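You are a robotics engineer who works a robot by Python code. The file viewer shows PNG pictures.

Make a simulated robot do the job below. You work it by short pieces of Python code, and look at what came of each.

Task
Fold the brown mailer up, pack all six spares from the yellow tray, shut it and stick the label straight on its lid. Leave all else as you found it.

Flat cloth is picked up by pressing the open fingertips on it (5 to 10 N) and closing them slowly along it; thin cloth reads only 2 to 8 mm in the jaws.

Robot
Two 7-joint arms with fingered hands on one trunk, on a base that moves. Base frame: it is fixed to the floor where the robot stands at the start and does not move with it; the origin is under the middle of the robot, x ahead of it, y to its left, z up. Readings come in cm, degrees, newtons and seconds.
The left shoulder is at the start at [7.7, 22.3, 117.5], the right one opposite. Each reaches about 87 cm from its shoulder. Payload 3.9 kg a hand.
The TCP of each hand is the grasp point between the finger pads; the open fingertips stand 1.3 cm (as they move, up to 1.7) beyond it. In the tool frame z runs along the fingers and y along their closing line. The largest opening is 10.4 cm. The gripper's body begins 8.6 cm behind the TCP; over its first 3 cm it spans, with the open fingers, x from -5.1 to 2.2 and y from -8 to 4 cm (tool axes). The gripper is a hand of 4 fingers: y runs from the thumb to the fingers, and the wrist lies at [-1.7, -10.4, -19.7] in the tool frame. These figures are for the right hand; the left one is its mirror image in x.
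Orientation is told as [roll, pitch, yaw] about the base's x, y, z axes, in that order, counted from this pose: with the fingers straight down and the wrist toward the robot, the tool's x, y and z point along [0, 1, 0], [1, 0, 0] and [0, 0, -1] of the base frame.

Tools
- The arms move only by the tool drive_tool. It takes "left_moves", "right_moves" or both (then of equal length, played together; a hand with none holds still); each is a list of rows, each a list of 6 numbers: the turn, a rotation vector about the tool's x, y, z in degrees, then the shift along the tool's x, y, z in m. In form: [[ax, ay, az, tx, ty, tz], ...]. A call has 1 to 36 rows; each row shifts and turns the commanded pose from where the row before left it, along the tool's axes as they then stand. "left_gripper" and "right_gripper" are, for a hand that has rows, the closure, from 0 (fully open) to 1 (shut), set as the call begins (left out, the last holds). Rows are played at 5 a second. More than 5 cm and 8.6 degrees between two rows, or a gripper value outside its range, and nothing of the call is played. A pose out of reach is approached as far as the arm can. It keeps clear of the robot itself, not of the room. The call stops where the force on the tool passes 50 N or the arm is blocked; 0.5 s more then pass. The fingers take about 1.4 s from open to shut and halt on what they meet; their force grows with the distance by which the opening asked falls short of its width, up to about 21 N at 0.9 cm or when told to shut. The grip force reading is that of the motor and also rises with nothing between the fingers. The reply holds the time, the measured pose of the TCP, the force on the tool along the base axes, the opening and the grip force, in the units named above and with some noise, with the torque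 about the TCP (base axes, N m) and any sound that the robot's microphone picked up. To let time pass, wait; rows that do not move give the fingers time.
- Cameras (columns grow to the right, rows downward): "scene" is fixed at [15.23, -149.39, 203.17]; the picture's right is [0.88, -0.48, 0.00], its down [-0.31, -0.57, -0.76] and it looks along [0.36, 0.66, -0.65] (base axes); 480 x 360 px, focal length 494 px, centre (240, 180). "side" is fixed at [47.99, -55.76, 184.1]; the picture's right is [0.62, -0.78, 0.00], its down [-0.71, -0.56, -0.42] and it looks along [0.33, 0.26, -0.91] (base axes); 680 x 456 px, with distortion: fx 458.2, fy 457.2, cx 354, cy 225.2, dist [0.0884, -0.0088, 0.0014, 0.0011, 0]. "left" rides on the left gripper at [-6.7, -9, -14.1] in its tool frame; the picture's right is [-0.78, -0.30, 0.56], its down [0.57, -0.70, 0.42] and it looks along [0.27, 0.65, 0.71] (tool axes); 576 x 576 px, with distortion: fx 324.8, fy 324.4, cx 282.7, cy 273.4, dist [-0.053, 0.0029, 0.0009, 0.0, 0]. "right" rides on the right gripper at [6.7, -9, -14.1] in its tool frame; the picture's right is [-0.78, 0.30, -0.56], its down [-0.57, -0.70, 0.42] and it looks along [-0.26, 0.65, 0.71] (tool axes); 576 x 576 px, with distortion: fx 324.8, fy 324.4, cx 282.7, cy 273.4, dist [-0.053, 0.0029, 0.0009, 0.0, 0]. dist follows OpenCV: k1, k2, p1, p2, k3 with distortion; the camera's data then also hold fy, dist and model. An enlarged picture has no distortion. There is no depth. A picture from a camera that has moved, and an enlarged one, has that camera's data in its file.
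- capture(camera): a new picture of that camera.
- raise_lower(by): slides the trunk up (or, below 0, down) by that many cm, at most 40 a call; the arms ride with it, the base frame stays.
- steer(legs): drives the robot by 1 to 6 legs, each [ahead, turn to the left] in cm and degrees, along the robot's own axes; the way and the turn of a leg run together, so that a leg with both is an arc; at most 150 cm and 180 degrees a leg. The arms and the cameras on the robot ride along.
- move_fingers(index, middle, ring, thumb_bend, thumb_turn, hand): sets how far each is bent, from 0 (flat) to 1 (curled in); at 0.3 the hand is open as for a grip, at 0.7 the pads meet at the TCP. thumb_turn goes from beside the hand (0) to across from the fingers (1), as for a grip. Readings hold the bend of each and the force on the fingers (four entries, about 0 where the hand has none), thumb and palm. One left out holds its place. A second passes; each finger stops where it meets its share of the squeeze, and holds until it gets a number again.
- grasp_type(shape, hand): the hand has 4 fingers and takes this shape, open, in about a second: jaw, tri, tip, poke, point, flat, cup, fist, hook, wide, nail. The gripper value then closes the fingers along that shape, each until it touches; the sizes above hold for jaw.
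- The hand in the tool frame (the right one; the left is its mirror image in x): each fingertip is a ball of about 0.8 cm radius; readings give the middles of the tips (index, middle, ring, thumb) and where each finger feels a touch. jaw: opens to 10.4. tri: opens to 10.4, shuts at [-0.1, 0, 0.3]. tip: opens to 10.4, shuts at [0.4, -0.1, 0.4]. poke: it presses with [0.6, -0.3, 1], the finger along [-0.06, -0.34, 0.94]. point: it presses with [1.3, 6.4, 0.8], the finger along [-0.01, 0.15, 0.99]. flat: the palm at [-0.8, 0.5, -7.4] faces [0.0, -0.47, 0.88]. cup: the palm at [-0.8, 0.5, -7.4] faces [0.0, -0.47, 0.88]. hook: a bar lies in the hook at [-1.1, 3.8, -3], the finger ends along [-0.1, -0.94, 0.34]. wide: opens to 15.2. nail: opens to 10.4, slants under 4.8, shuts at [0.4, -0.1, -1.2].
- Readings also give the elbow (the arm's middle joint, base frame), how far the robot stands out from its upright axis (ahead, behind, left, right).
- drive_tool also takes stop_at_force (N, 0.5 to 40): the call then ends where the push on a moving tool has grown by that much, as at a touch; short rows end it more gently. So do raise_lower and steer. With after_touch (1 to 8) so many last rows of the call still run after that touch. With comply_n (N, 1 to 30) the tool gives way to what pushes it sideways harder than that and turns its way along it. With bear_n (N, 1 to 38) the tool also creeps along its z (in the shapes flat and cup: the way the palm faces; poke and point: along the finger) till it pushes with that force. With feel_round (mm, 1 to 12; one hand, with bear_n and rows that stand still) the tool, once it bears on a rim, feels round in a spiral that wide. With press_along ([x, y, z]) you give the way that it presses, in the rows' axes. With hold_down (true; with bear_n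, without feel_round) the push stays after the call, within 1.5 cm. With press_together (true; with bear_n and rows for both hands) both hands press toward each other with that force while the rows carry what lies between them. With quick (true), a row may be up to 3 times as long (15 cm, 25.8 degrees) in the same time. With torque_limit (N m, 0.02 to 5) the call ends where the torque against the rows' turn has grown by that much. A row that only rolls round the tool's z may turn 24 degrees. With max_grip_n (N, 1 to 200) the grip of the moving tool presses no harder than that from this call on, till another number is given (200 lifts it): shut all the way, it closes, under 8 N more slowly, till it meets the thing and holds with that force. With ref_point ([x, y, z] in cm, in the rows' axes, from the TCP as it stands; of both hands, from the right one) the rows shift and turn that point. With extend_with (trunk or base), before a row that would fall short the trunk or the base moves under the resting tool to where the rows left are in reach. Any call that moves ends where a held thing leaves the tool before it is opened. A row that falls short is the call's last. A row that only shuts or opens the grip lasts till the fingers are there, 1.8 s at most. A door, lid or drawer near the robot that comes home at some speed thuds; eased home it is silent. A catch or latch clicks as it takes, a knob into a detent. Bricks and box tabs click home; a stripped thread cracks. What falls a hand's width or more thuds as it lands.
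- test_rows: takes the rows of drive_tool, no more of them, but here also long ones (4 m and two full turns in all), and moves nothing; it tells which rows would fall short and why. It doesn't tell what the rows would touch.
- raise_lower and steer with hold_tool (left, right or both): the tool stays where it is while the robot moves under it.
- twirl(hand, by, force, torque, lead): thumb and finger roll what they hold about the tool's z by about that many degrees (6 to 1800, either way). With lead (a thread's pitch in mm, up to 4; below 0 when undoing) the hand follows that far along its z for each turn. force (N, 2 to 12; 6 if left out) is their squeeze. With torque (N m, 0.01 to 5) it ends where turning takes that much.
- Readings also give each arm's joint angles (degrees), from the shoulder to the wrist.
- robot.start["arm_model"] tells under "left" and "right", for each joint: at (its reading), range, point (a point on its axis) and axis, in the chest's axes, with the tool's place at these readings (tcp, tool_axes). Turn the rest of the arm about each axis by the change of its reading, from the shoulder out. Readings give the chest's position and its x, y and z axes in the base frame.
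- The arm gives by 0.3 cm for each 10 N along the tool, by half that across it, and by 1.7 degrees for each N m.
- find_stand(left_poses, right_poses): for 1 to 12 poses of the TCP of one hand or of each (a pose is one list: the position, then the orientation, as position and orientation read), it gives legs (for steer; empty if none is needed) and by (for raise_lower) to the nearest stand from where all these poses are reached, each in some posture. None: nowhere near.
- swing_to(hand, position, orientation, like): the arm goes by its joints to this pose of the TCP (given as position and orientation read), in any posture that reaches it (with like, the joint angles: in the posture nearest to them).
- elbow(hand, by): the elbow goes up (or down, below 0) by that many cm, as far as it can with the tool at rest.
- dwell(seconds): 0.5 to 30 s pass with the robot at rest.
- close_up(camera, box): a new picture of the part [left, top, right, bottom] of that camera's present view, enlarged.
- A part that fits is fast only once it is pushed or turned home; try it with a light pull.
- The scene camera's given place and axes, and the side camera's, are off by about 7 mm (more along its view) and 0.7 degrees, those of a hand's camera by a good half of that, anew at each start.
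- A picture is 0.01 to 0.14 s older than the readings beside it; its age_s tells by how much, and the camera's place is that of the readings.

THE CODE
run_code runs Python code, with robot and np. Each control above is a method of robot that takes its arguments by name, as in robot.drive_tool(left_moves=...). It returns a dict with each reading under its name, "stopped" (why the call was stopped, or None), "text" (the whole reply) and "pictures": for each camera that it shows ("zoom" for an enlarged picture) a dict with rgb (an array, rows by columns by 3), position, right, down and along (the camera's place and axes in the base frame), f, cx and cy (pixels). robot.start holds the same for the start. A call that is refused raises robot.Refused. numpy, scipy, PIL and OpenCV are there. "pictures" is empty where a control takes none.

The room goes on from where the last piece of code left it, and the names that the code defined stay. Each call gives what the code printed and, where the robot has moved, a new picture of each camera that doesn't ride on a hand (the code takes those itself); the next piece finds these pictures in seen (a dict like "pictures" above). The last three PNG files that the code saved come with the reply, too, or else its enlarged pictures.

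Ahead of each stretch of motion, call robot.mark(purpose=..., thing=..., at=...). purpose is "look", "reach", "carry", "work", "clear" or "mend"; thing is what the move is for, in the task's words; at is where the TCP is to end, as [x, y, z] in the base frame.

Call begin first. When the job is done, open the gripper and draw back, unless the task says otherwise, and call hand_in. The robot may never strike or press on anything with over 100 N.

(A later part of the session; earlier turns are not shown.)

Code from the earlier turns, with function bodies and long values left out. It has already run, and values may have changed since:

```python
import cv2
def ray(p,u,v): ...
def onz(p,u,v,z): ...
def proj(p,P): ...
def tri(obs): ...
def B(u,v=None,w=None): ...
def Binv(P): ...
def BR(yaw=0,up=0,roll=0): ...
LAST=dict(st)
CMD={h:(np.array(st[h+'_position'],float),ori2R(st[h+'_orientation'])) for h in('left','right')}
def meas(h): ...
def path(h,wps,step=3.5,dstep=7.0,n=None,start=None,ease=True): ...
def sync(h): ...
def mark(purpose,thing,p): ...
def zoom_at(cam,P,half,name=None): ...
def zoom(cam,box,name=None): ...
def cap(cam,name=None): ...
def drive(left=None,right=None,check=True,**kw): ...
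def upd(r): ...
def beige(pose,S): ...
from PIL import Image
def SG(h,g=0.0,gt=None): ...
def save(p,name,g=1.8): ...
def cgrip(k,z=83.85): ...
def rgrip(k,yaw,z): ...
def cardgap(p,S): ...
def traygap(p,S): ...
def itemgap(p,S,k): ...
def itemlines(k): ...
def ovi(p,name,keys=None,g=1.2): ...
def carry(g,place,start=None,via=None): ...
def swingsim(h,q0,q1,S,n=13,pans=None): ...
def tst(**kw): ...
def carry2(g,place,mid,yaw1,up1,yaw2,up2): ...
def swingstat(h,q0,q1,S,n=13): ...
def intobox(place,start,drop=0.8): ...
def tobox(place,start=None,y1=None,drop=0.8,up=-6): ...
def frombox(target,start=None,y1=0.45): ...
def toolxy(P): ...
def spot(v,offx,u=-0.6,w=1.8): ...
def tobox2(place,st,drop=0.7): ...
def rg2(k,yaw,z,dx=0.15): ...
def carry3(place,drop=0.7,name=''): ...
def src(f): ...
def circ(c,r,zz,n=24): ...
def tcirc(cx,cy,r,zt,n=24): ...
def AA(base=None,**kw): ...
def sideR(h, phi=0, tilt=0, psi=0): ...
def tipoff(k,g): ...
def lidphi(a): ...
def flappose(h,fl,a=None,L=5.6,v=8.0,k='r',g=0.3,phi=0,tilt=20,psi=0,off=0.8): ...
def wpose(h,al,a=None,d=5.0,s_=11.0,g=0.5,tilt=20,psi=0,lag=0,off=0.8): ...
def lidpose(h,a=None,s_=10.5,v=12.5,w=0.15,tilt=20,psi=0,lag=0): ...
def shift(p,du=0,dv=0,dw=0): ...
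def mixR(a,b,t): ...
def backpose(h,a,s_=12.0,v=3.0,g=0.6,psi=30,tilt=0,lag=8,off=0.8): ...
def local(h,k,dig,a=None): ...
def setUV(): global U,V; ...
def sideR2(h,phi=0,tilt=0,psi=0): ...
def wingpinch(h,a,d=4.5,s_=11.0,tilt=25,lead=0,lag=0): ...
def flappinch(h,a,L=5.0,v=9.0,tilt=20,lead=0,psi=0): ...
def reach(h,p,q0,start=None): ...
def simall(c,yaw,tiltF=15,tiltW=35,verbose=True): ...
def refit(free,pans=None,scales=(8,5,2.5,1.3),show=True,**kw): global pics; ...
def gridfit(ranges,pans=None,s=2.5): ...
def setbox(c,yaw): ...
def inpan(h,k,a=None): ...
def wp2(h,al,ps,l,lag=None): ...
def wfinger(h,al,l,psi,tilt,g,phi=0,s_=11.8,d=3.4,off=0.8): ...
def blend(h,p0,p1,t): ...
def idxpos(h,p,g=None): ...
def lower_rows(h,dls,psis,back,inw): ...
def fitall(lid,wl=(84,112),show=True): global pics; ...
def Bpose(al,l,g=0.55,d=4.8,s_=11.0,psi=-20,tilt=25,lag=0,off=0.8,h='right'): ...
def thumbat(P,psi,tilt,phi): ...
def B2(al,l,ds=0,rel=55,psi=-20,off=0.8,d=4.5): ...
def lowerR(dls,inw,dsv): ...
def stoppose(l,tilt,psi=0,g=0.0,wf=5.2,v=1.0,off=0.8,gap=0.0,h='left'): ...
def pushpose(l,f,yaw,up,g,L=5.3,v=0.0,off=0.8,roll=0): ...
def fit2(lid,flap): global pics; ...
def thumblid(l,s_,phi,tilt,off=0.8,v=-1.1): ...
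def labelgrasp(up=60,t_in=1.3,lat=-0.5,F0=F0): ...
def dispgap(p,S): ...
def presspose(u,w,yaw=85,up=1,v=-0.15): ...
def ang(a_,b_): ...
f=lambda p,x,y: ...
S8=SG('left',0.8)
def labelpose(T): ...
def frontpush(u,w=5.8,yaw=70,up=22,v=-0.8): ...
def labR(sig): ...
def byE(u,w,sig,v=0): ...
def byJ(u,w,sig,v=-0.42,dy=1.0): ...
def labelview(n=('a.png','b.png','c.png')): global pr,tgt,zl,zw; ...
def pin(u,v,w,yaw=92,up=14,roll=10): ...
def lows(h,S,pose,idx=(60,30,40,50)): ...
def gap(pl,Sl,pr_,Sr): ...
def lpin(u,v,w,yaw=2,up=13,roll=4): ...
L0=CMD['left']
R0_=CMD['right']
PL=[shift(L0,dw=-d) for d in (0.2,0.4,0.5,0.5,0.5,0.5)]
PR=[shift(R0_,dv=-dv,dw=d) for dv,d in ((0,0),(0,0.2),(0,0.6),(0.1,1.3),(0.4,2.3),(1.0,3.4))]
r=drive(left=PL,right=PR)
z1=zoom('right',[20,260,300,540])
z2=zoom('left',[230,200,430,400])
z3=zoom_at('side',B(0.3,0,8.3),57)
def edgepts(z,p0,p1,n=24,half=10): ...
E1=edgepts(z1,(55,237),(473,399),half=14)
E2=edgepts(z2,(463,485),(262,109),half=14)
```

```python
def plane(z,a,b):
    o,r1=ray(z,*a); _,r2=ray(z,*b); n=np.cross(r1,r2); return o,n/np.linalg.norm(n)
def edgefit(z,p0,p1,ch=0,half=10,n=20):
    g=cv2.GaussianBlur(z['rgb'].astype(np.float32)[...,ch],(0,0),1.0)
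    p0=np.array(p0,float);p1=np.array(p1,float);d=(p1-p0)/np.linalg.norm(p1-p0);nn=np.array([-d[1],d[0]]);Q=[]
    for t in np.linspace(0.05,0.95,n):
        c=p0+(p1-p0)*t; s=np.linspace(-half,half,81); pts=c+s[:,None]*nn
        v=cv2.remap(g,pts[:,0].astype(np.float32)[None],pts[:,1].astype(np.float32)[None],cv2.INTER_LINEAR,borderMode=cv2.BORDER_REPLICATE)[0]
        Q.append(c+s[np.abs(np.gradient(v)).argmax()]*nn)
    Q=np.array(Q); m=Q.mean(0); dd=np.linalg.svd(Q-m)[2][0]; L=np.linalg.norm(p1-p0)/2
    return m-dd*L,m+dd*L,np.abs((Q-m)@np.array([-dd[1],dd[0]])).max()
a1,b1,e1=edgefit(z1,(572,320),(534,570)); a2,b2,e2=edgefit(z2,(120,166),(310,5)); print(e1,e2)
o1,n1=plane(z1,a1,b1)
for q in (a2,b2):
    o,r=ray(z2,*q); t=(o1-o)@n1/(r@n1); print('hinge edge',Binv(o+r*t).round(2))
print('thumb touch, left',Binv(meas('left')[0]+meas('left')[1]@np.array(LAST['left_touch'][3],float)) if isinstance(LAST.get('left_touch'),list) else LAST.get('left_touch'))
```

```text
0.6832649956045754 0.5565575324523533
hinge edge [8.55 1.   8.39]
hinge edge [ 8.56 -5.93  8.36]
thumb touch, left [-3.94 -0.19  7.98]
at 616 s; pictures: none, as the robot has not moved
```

```python
RP=path('right',[(B(4.5,-6,18),BR(88,14,8)),(B(2,-22,22),BR(70,14,4))],step=2.6,n=12)
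L0=CMD['left']
wp=[shift(L0,dw=0.5),shift(L0,dw=1.0),shift(L0,du=0.3,dw=1.5),shift(L0,du=1.2,dw=1.8),shift(L0,du=2.4,dw=1.8),shift(L0,du=3.5,dv=-0.1,dw=1.6),shift(L0,du=4.1,dv=-0.2,dw=1.2),shift(L0,du=4.2,dv=-0.2,dw=0.85),shift(L0,du=4.2,dv=-0.2,dw=0.55),shift(L0,du=4.2,dv=-0.2,dw=0.25),shift(L0,du=4.2,dv=-0.2,dw=0.05),shift(L0,du=4.2,dv=-0.2,dw=0.05)]
SR0=SG('right',0.0)
print([gap(a,S8,b,SR0)[0] for a,b in zip(wp,RP)])
print([round(float((Binv(p[0]+SR0[:,:3]@p[1].T)[:,2]-SR0[:,3]).min()),1) for p in RP])
print(tst(left=wp,right=RP)); print(lows('left',S8,wp[-1]))
```

```text
[np.float64(2.41), np.float64(1.81), np.float64(1.68), np.float64(0.95), np.float64(0.46), np.float64(0.95), np.float64(2.85), np.float64(5.13), np.float64(7.45), np.float64(9.73), np.float64(12.01), np.float64(12.7)]
[11.9, 13.2, 14.4, 15.4, 16.2, 16.9, 17.6, 18.3, 18.8, 19.2, 19.5, 19.6]
every row is in reach
[([0.33, 0.02], np.float64(7.55)), ([3.99, -0.7], np.float64(8.35)), ([3.99, 1.2], np.float64(8.39)), ([3.82, 3.16], np.float64(8.87))]
at 616 s; pictures: scene, side
```

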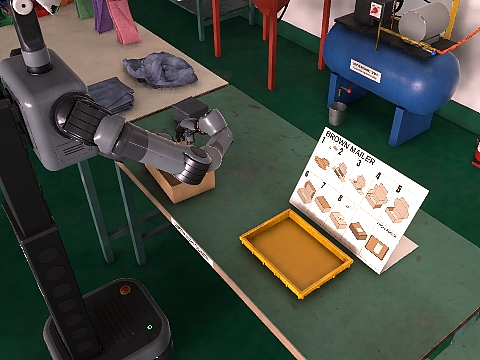

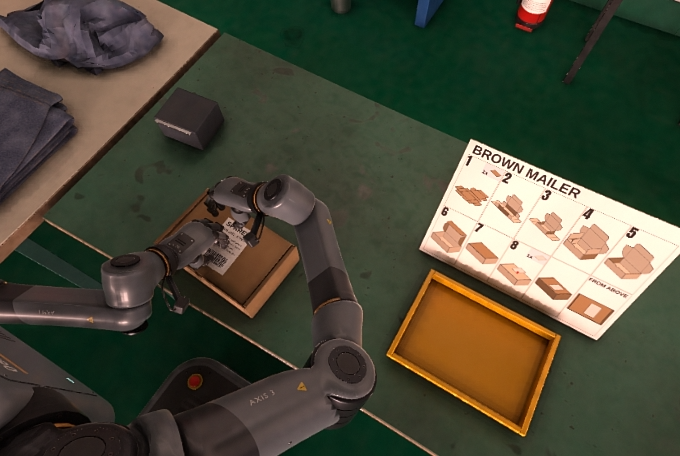

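```python
RP=path('right',[(B(6.0,-4,18.5),BR(88,14,8)),(B(2,-22,22),BR(70,14,4))],step=2.6,n=12)
wl=[L0]*4+wp
RPp=RP+[RP[-1]]*(len(wl)-len(RP))
print([gap(a,S8,b,SR0)[0] for a,b in zip(wl,RPp)])
assert min(gap(a,S8,b,SR0)[0] for a,b in zip(wl,RPp))>1.8
mark('work','label',wl[-1])
r=drive(left=wl,right=RPp,rg=0.0)
print(r['left_finger forces'],lows('left',S8,meas('left')))
z2=zoom('left',[240,240,480,480]); save(z2,'b.png',1.6)
z3=zoom_at('side',B(0.3,0,8.3),57); save(z3,'c.png',1.6)
z1=zoom_at('right',B(0.3,0,8.3),110); save(z1,'a.png',1.6)
```

```text
[np.float64(2.97), np.float64(3.53), np.float64(4.4), np.float64(4.56), np.float64(4.88), np.float64(5.1), np.float64(5.52), np.float64(6.17), np.float64(7.48), np.float64(9.34), np.float64(11.61), np.float64(12.59), np.float64(12.62), np.float64(12.66), np.float64(12.7), np.float64(12.7)]
t 619.6 stopped None []
  left pos [64.22 -9.51 91.85] box [ 1.96 -0.13  9.85] ori [3.7, -13.3, 5.0] err [-0.14 -0.17  0.61] 0.4 F [-3.1, -0.4, 11.4] open 2.09 ff [0.1, 0.0, 0.1, 0.0, 11.8, 0.1] q [2.0, 23.0, -58.0, 110.0, -32.0, -70.0, 66.0]
  right pos [ 65.84 -31.32 103.64] box [  2.09 -22.    21.64] ori [4.3, -14.0, 73.0] err [ 0.09  0.   -0.36] 0.2 F [0.4, 0.2, -0.6] open 9.6 ff [0.0, 0.0, 0.0, 0.0, 0.0, 0.0] q [17.0, 86.0, -45.0, 110.0, -46.0, 36.0, 105.0]
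[0.1, 0.0, 0.1, 0.0, 11.8, 0.1] [([0.18, -0.14], np.float64(8.15)), ([3.83, -0.86], np.float64(8.97)), ([3.84, 1.03], np.float64(9.0)), ([3.67, 3.0], np.float64(9.47))]
at 621 s; pictures: scene, side, b.png, c.png, a.png
```

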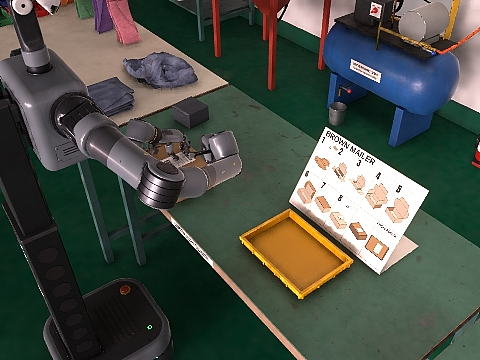

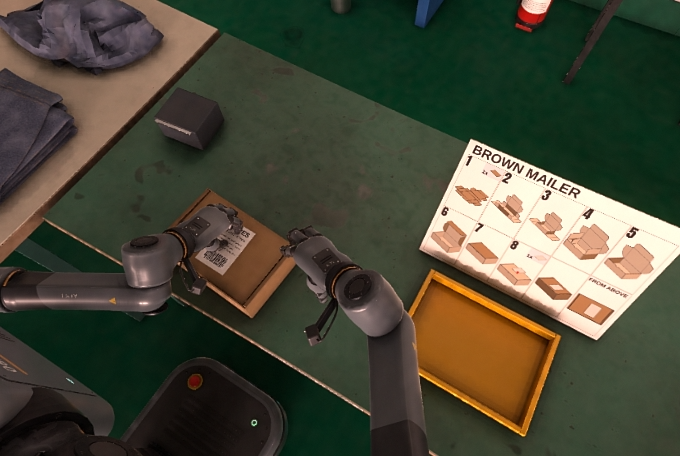

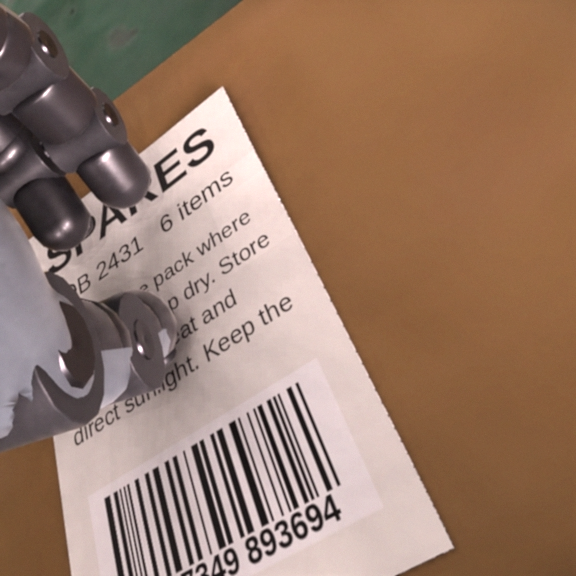

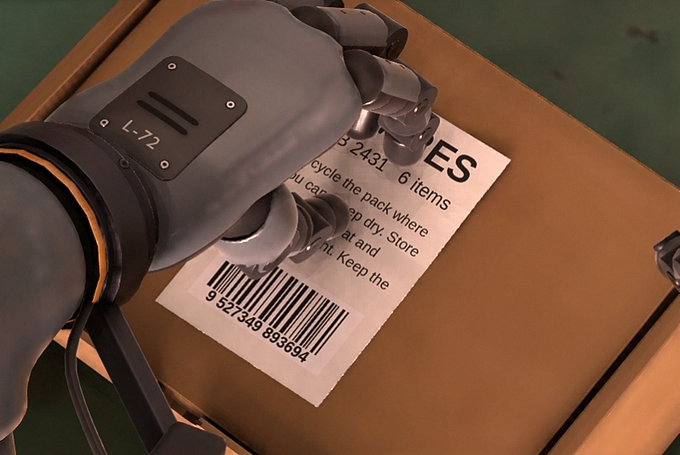

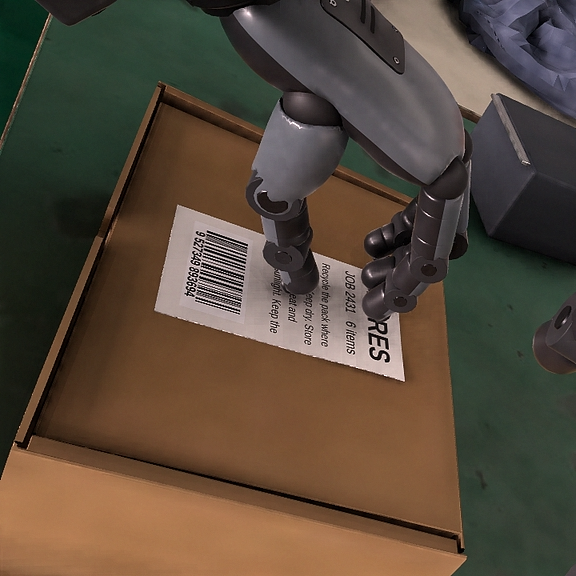

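```python
L0=CMD['left']
wp=[shift(L0,dw=0.55),shift(L0,dw=1.1),shift(L0,du=0.3,dw=1.6),shift(L0,du=1.2,dw=1.9),shift(L0,du=2.4,dw=2.0),shift(L0,du=3.5,dv=0.1,dw=1.8),shift(L0,du=4.0,dv=0.2,dw=1.4),shift(L0,du=4.1,dv=0.2,dw=1.0),shift(L0,du=4.1,dv=0.2,dw=0.7),shift(L0,du=4.1,dv=0.2,dw=0.4),shift(L0,du=4.1,dv=0.2,dw=0.15),shift(L0,du=4.1,dv=0.2,dw=0.1),shift(L0,du=4.1,dv=0.2,dw=0.1)]
mark('work','label',wp[-1])
r=drive(left=wp)
print(r['left_finger forces'],lows('left',S8,meas('left')))
z2=zoom('left',[240,260,500,520]); save(z2,'b.png',1.4)
z3=zoom_at('side',B(0.3,0,8.3),57); save(z3,'c.png',1.6)
z1=zoom_at('right',B(0.3,0,8.3),70); save(z1,'a.png',1.6)
```

```text
t 623.9 stopped None []
  left pos [68.18 -8.76 91.94] box [5.96 0.35 9.94] ori [4.0, -13.0, 5.1] err [-0.26  0.1   0.6 ] 0.1 F [-4.0, 1.2, 10.8] open 2.17 ff [0.0, 0.0, 0.1, 0.1, 11.0, 0.0] q [7.0, 21.0, -55.0, 105.0, -28.0, -69.0, 64.0]
[0.0, 0.0, 0.1, 0.1, 11.0, 0.0] [([4.18, 0.34], np.float64(8.25)), ([7.83, -0.38], np.float64(9.04)), ([7.84, 1.52], np.float64(9.09)), ([7.66, 3.48], np.float64(9.57))]
at 625 s; pictures: scene, side, b.png, c.png, a.png
```

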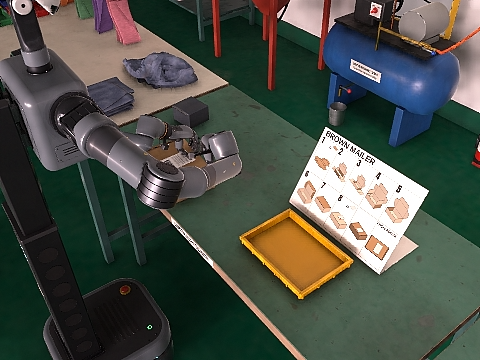

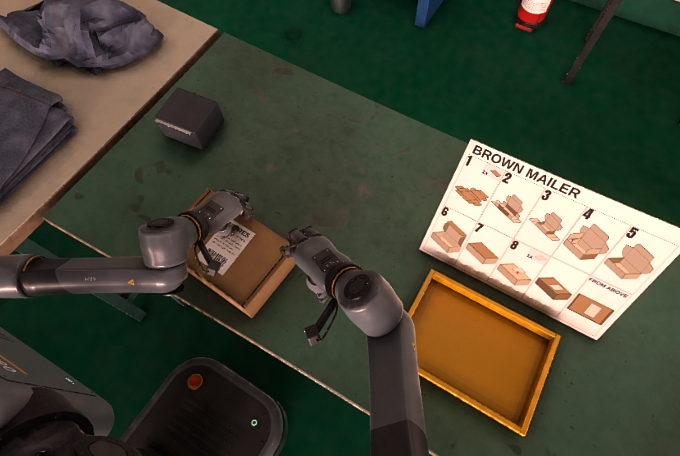

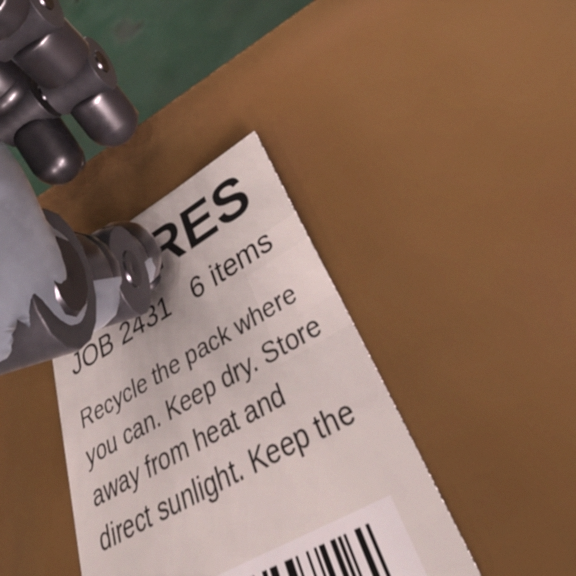

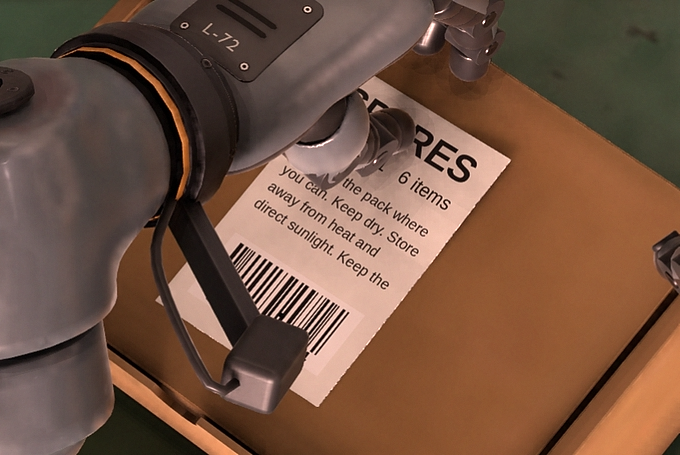

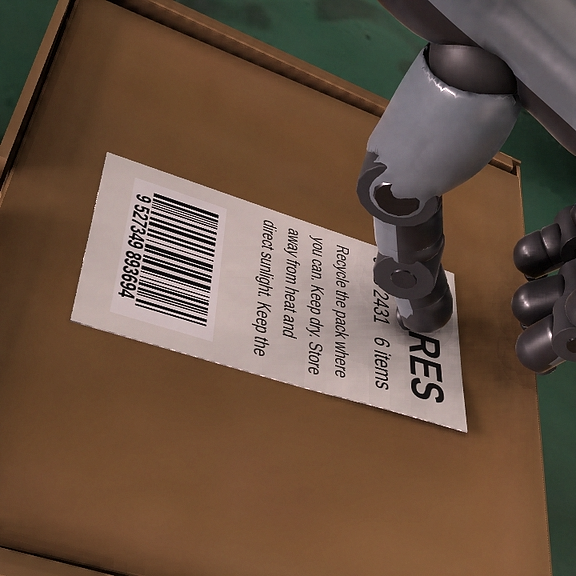

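```python
L0=CMD['left']
P1=[shift(L0,dw=0.6),shift(L0,dw=1.6),shift(L0,du=-0.3,dv=0.4,dw=3.4),shift(L0,du=-1.0,dv=1.5,dw=5.6)]
END=(B(-7,20,23),BR(-5,15,0))
P2=path('left',[(B(2,6,19),BR(0,14,2)),END],start=P1[-1],step=3.2)
SL0=SG('left',0.0)
print(len(P2),tst(left=P1+P2),[beige(p,SL0) for p in P2],[round(float((Binv(p[0]+SL0[:,:3]@p[1].T)[:,2]-SL0[:,3]).min()),1) for p in P2])
mark('clear','label',END)
r=drive(left=P1)
if not r['stopped']: r=drive(left=P2,lg=0.0)
z3=zoom_at('side',B(0.3,0,8.3),85); save(z3,'a.png',1.6)
z1=zoom_at('right',B(0.3,0,7),130); save(z1,'b.png',1.6)
z2=zoom_at('left',B(0.3,0,7),150); save(z2,'c.png',1.6)
```

```text
9 left hand would fall short: row 10, 11, 12, 13 (row 10: joint 4 at its end (1 is at the shoulder); short by 0.6 cm and 0.0 degrees; another posture of the arm reaches the last pose; with extend_with t [44.0, 43.0, 41.8, 40.4, 39.0, 37.2, 35.2, 33.2, 31.9] [13.8, 15.6, 16.9, 17.9, 18.8, 19.6, 20.1, 20.5, 20.5]
t 628.5 stopped None []
  left pos [67.33 -7.37 96.81] box [ 5.21  1.79 14.81] ori [4.0, -13.2, 5.1] err [-0.01  0.07 -0.13] 0.1 F [-0.8, 0.0, -0.6] open 2.11 ff [0.1, 0.0, 0.1, 0.0, 0.0, 0.1] q [7.0, 24.0, -53.0, 116.0, -25.0, -75.0, 59.0]
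Traceback (most recent call last):
  File "code296", line 9, in <module>
    if not r['stopped']: r=drive(left=P2,lg=0.0)
                           ~~~~~^^^^^^^^^^^^^^^^
  File "code39", line 9, in drive
    if 'every row is in reach' not in t: raise RuntimeError(t[:500])
                                         ^^^^^^^^^^^^^^^^^^^^^^^^^^^
RuntimeError: left hand would fall short: row 6, 7, 8, 9 (row 6: joint 4 at its end (1 is at the shoulder); short by 0.6 cm and 0.0 degrees; another posture of the arm reaches the last pose; with extend_with the robot looks for a place from which the rows are in reach)
left fingertips at the last pose, as now bent (base frame): [[55.5, 9.1, 105.1], [55.6, 11.0, 105.1], [55.5, 13.0, 105.5], [51.9, 9.9, 104.2]]
at 629 s; pictures: scene, side
```

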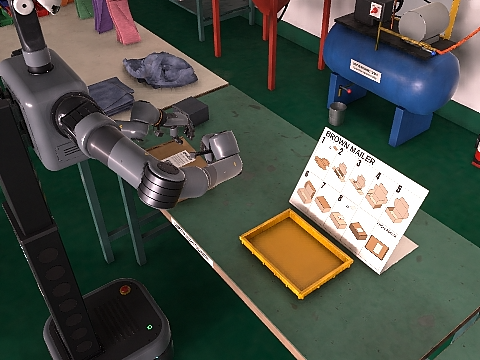

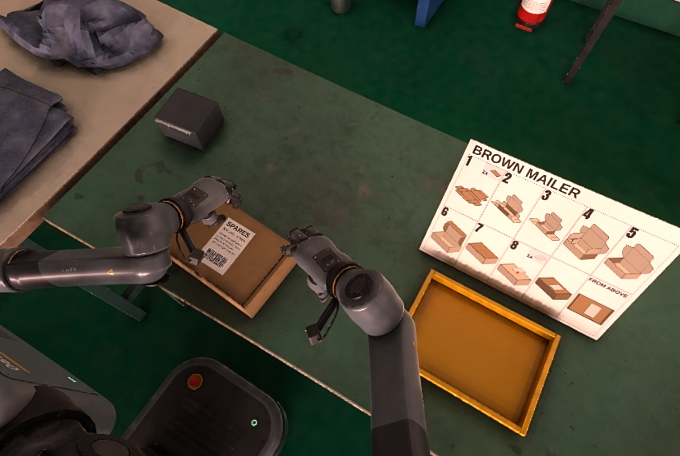

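```python
z3=zoom_at('side',B(0.3,0,8.3),75); save(z3,'a.png',1.6)
z1=zoom_at('right',B(0.3,0,8.3),75); save(z1,'b.png',1.6)
z2=zoom_at('left',B(0.3,0,8.3),110); save(z2,'c.png',1.6)
for e in ((0,24,21),(2,24,22),(-3,26,20),(3,22,22)):
    END=(B(*e),BR(0,15,0))
    P2=path('left',[(B(4,8,18.5),BR(1,14,2)),END],step=3.2)
    print(e,len(P2),tst(left=P2),min(beige(p,SL0) for p in P2),END[0].round(1))
```

```text
(0, 24, 21) 9 every row is in reach 28.5 [ 60.6  14.4 103. ]
(2, 24, 22) 9 every row is in reach 29.3 [ 62.6  14.6 104. ]
(-3, 26, 20) 10 every row is in reach 26.1 [ 57.5  16.2 102. ]
(3, 22, 22) 8 every row is in reach 30.9 [ 63.7  12.6 104. ]
at 632 s; pictures: scene, side, a.png, b.png, c.png
```

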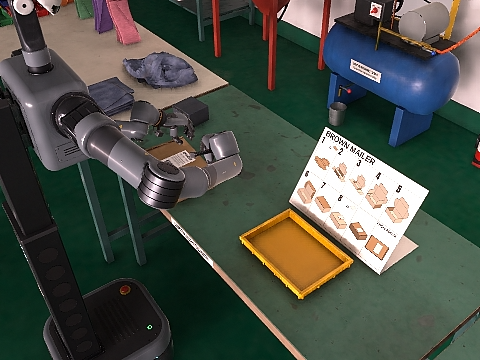

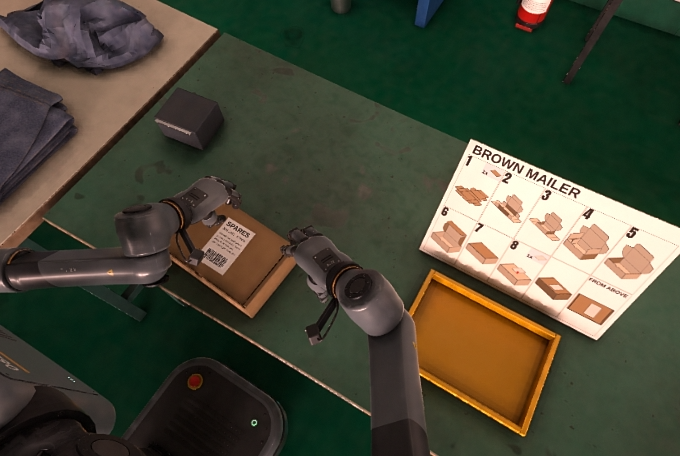

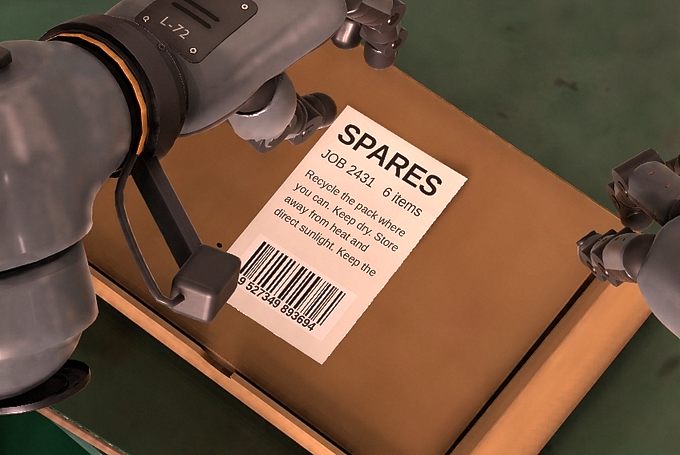

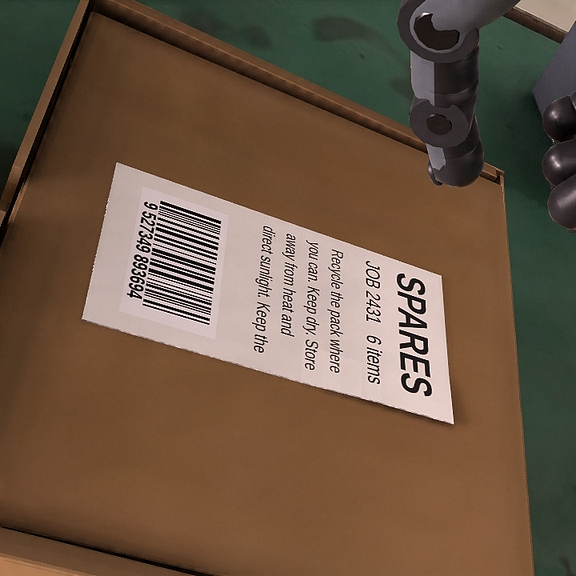

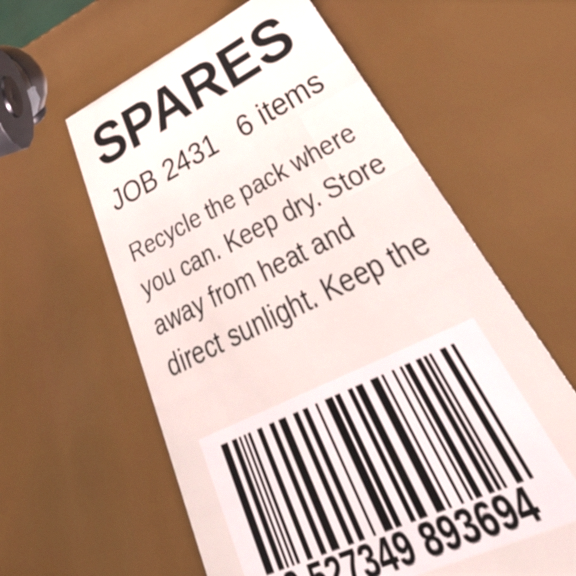

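```python
zl2=zoom_at('left',B(0.3,0,8.3),175); save(zl2,'a.png',1.2)
zc=zoom('side',[500,255,630,342]); save(zc,'b.png',1.0)
def corners(z,guess):
    Ls=[]
    for i in range(4):
        a,b,e=edgefit(z,guess[i],guess[(i+1)%4],ch=2,half=9,n=16); Ls.append((a,b,e))
    out=[]
    for i in range(4):
        a,b,_=Ls[i-1]; c,d,_=Ls[i]
        t=np.linalg.solve(np.c_[b-a,c-d],c-a)[0]; out.append(a+(b-a)*t)
    return np.array(out),[round(l[2],1) for l in Ls]
G=B(np.array([[-5.55,3.5,8.1],[-5.29,-4.01,8.1],[5.9,-3.61,8.45],[5.65,3.9,8.45]]))
cr,e=corners(z1,np.array([(117,163),(82,319),(454,424),(441,274)],float)); print(cr.round(1),e)
gl=proj(zl2,G); print(gl.round())
cl,e=corners(zl2,gl); print(cl.round(1),e)
LB=[]
for a,b in zip(cr,cl):
    X,res=tri([(z1,*a),(zl2,*b)]); LB.append(Binv(X)); print(Binv(X).round(2),res)
```

```text
[[116.2 161.7]
 [ 81.  320. ]
 [452.6 423.9]
 [440.8 275.4]] [np.float64(0.6), np.float64(1.1), np.float64(0.7), np.float64(0.5)]
[[274. 649.]
 [568. 561.]
 [300. 170.]
 [153. 264.]]
[[274.2 651.7]
 [561.1 558.5]
 [297.  168. ]
 [153.4 261.4]] [np.float64(10.8), np.float64(0.3), np.float64(0.5), np.float64(8.6)]
[-5.68  3.63  7.91] [0.09, 0.09]
[-5.35 -3.87  7.75] [0.13, 0.13]
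[ 5.99 -3.57  8.33] [0.12, 0.12]
[5.62 3.81 8.45] [0.12, 0.12]
at 635 s; pictures: a.png, b.png
```

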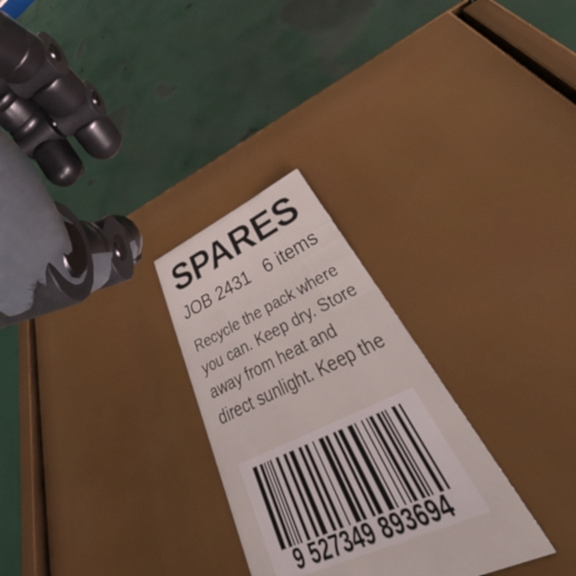

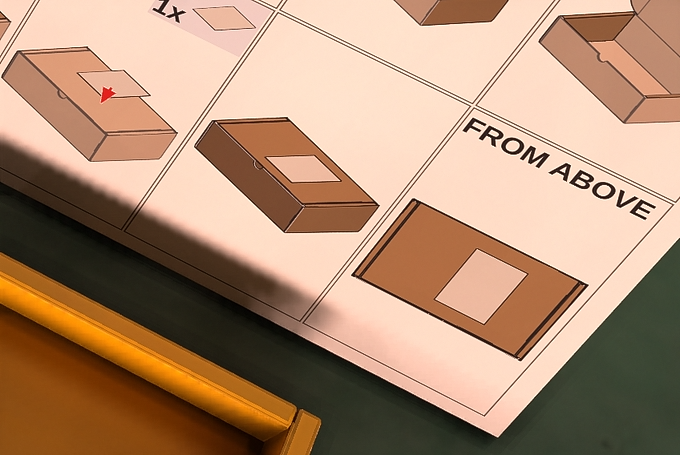

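```python
END=(B(0,24,21),BR(0,15,0))
P2=path('left',[(B(4,8,18.5),BR(1,14,2)),END],step=3.2)
mark('clear','brown mailer',END)
r=drive(left=P2,lg=0.0)
z3=zoom_at('side',B(0.3,0,6),90); save(z3,'a.png',1.6)
z1=zoom_at('right',B(0.3,0,7),130); save(z1,'b.png',1.6)
z2=zoom_at('left',B(0.3,0,7),150); save(z2,'c.png',1.6)
```

```text
t 637.6 stopped None []
  left pos [ 60.46  14.34 103.17] box [-0.16 23.92 21.17] ori [0.2, -15.0, 3.9] err [-0.16 -0.09  0.17] 0.2 F [0.0, 0.1, -0.5] open 10.37 ff [0.0, 0.0, 0.1, 0.1, 0.0, 0.1] q [-26.0, 56.0, -13.0, 140.0, 4.0, -50.0, 49.0]
at 639 s; pictures: scene, side, a.png, b.png, c.png
```

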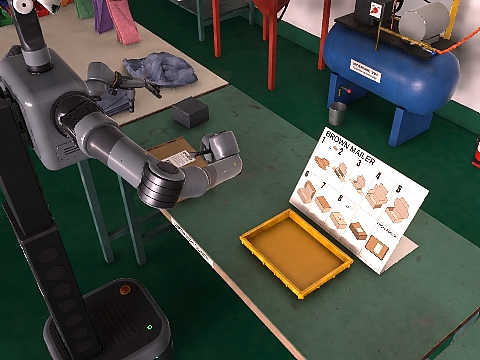

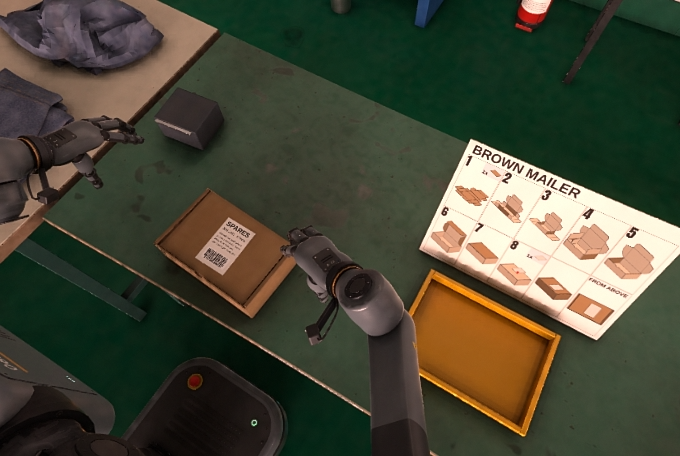

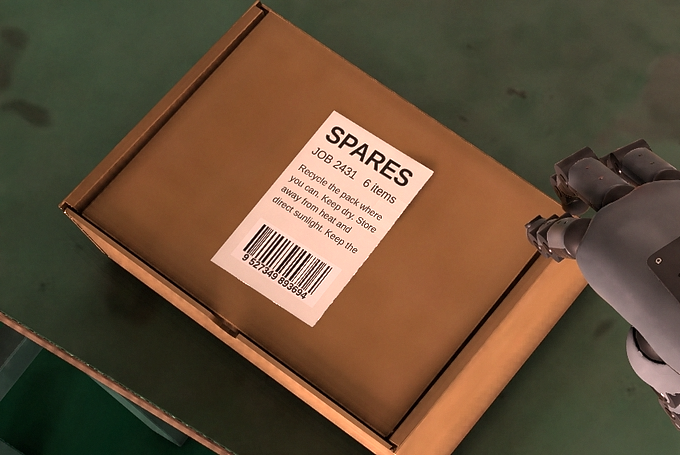

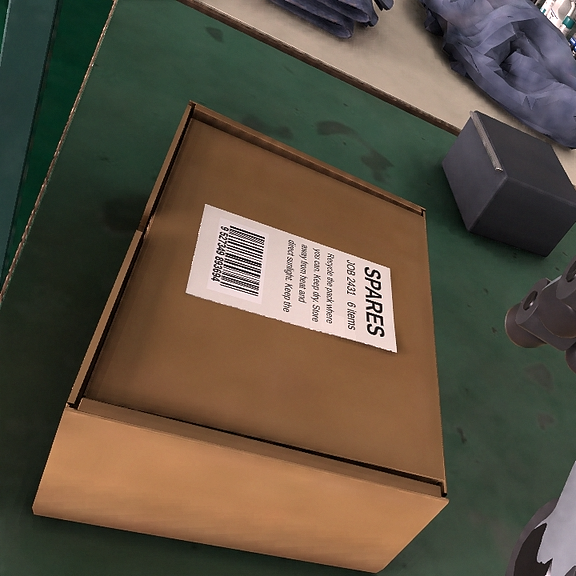

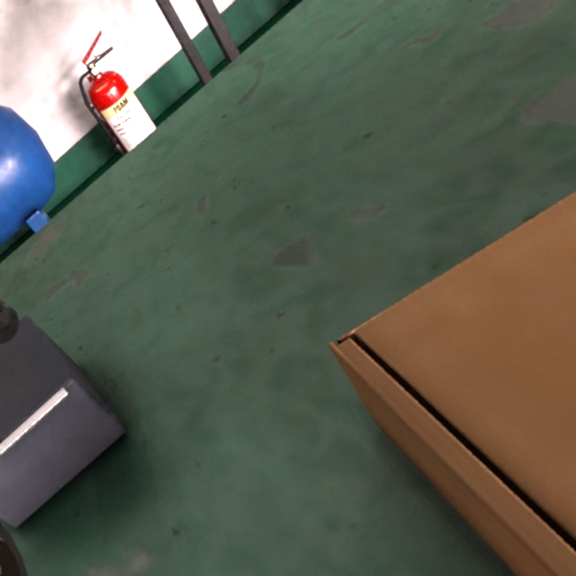

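```python
s0=robot.start['pictures']; n1=cap('side'); n2=cap('scene')
Image.fromarray(np.vstack([s0['side']['rgb'],n1['rgb']])).save('a.png')
Image.fromarray(np.hstack([s0['scene']['rgb'],n2['rgb']])).save('b.png')
Image.fromarray(((s0['side']['rgb'].astype(float)+n1['rgb'])/2*1.3).clip(0,255).astype(np.uint8)).resize((1360,912),Image.LANCZOS).save('c.png')
for h in ('left','right'):
    S=SG(h,0.0); p=meas(h); Q=Binv(p[0]+S[:,:3]@p[1].T)
    d=np.linalg.norm(np.c_[np.clip(np.abs(Q[:,0])-8.8,0,None),np.clip(np.abs(Q[:,1])-12.8,0,None),np.clip(Q[:,2]-8.5,0,None)],axis=1)-S[:,3]
    print(h,LAST[h+'_opening'],round(d.min(),1))
```

```text
left 10.37 14.8
right 9.6 13.8
at 641 s; pictures: a.png, b.png, c.png
```

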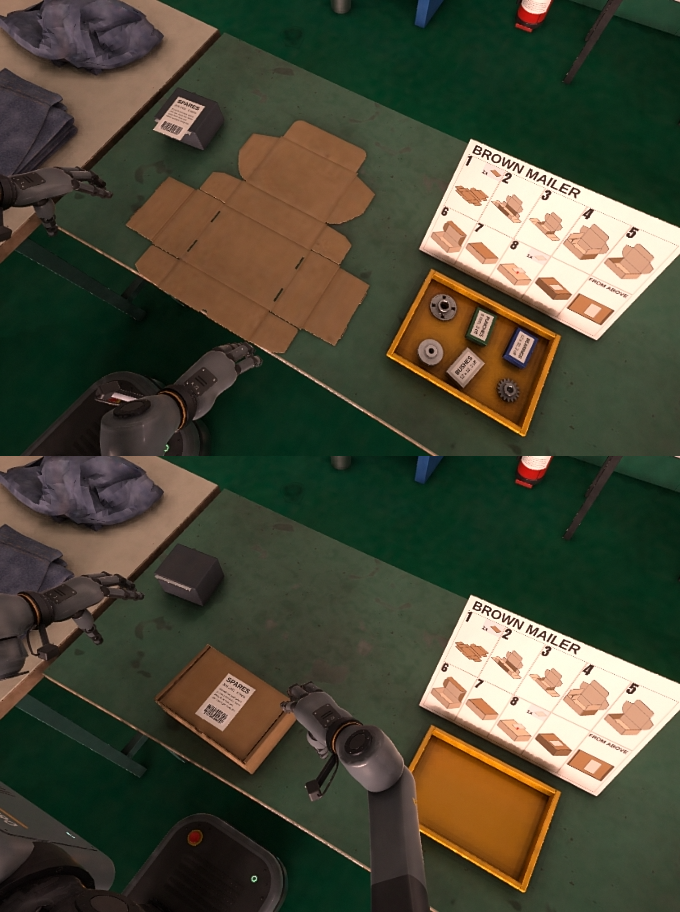

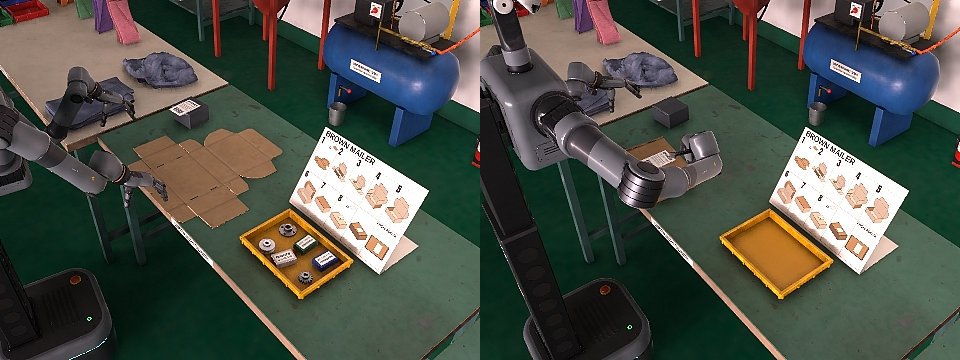

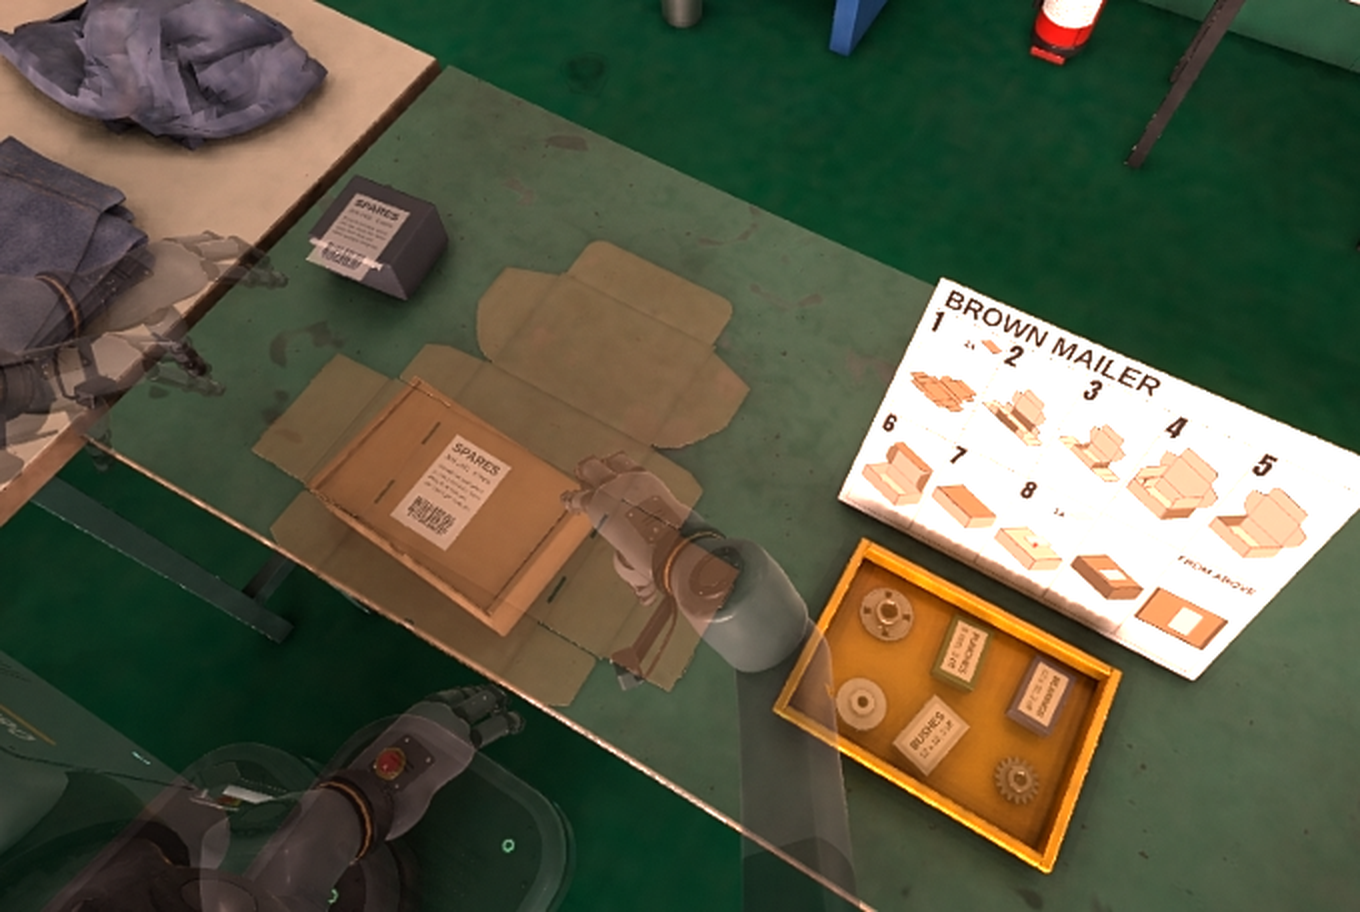

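Request:
hand_in()

```text
Handed in.
```

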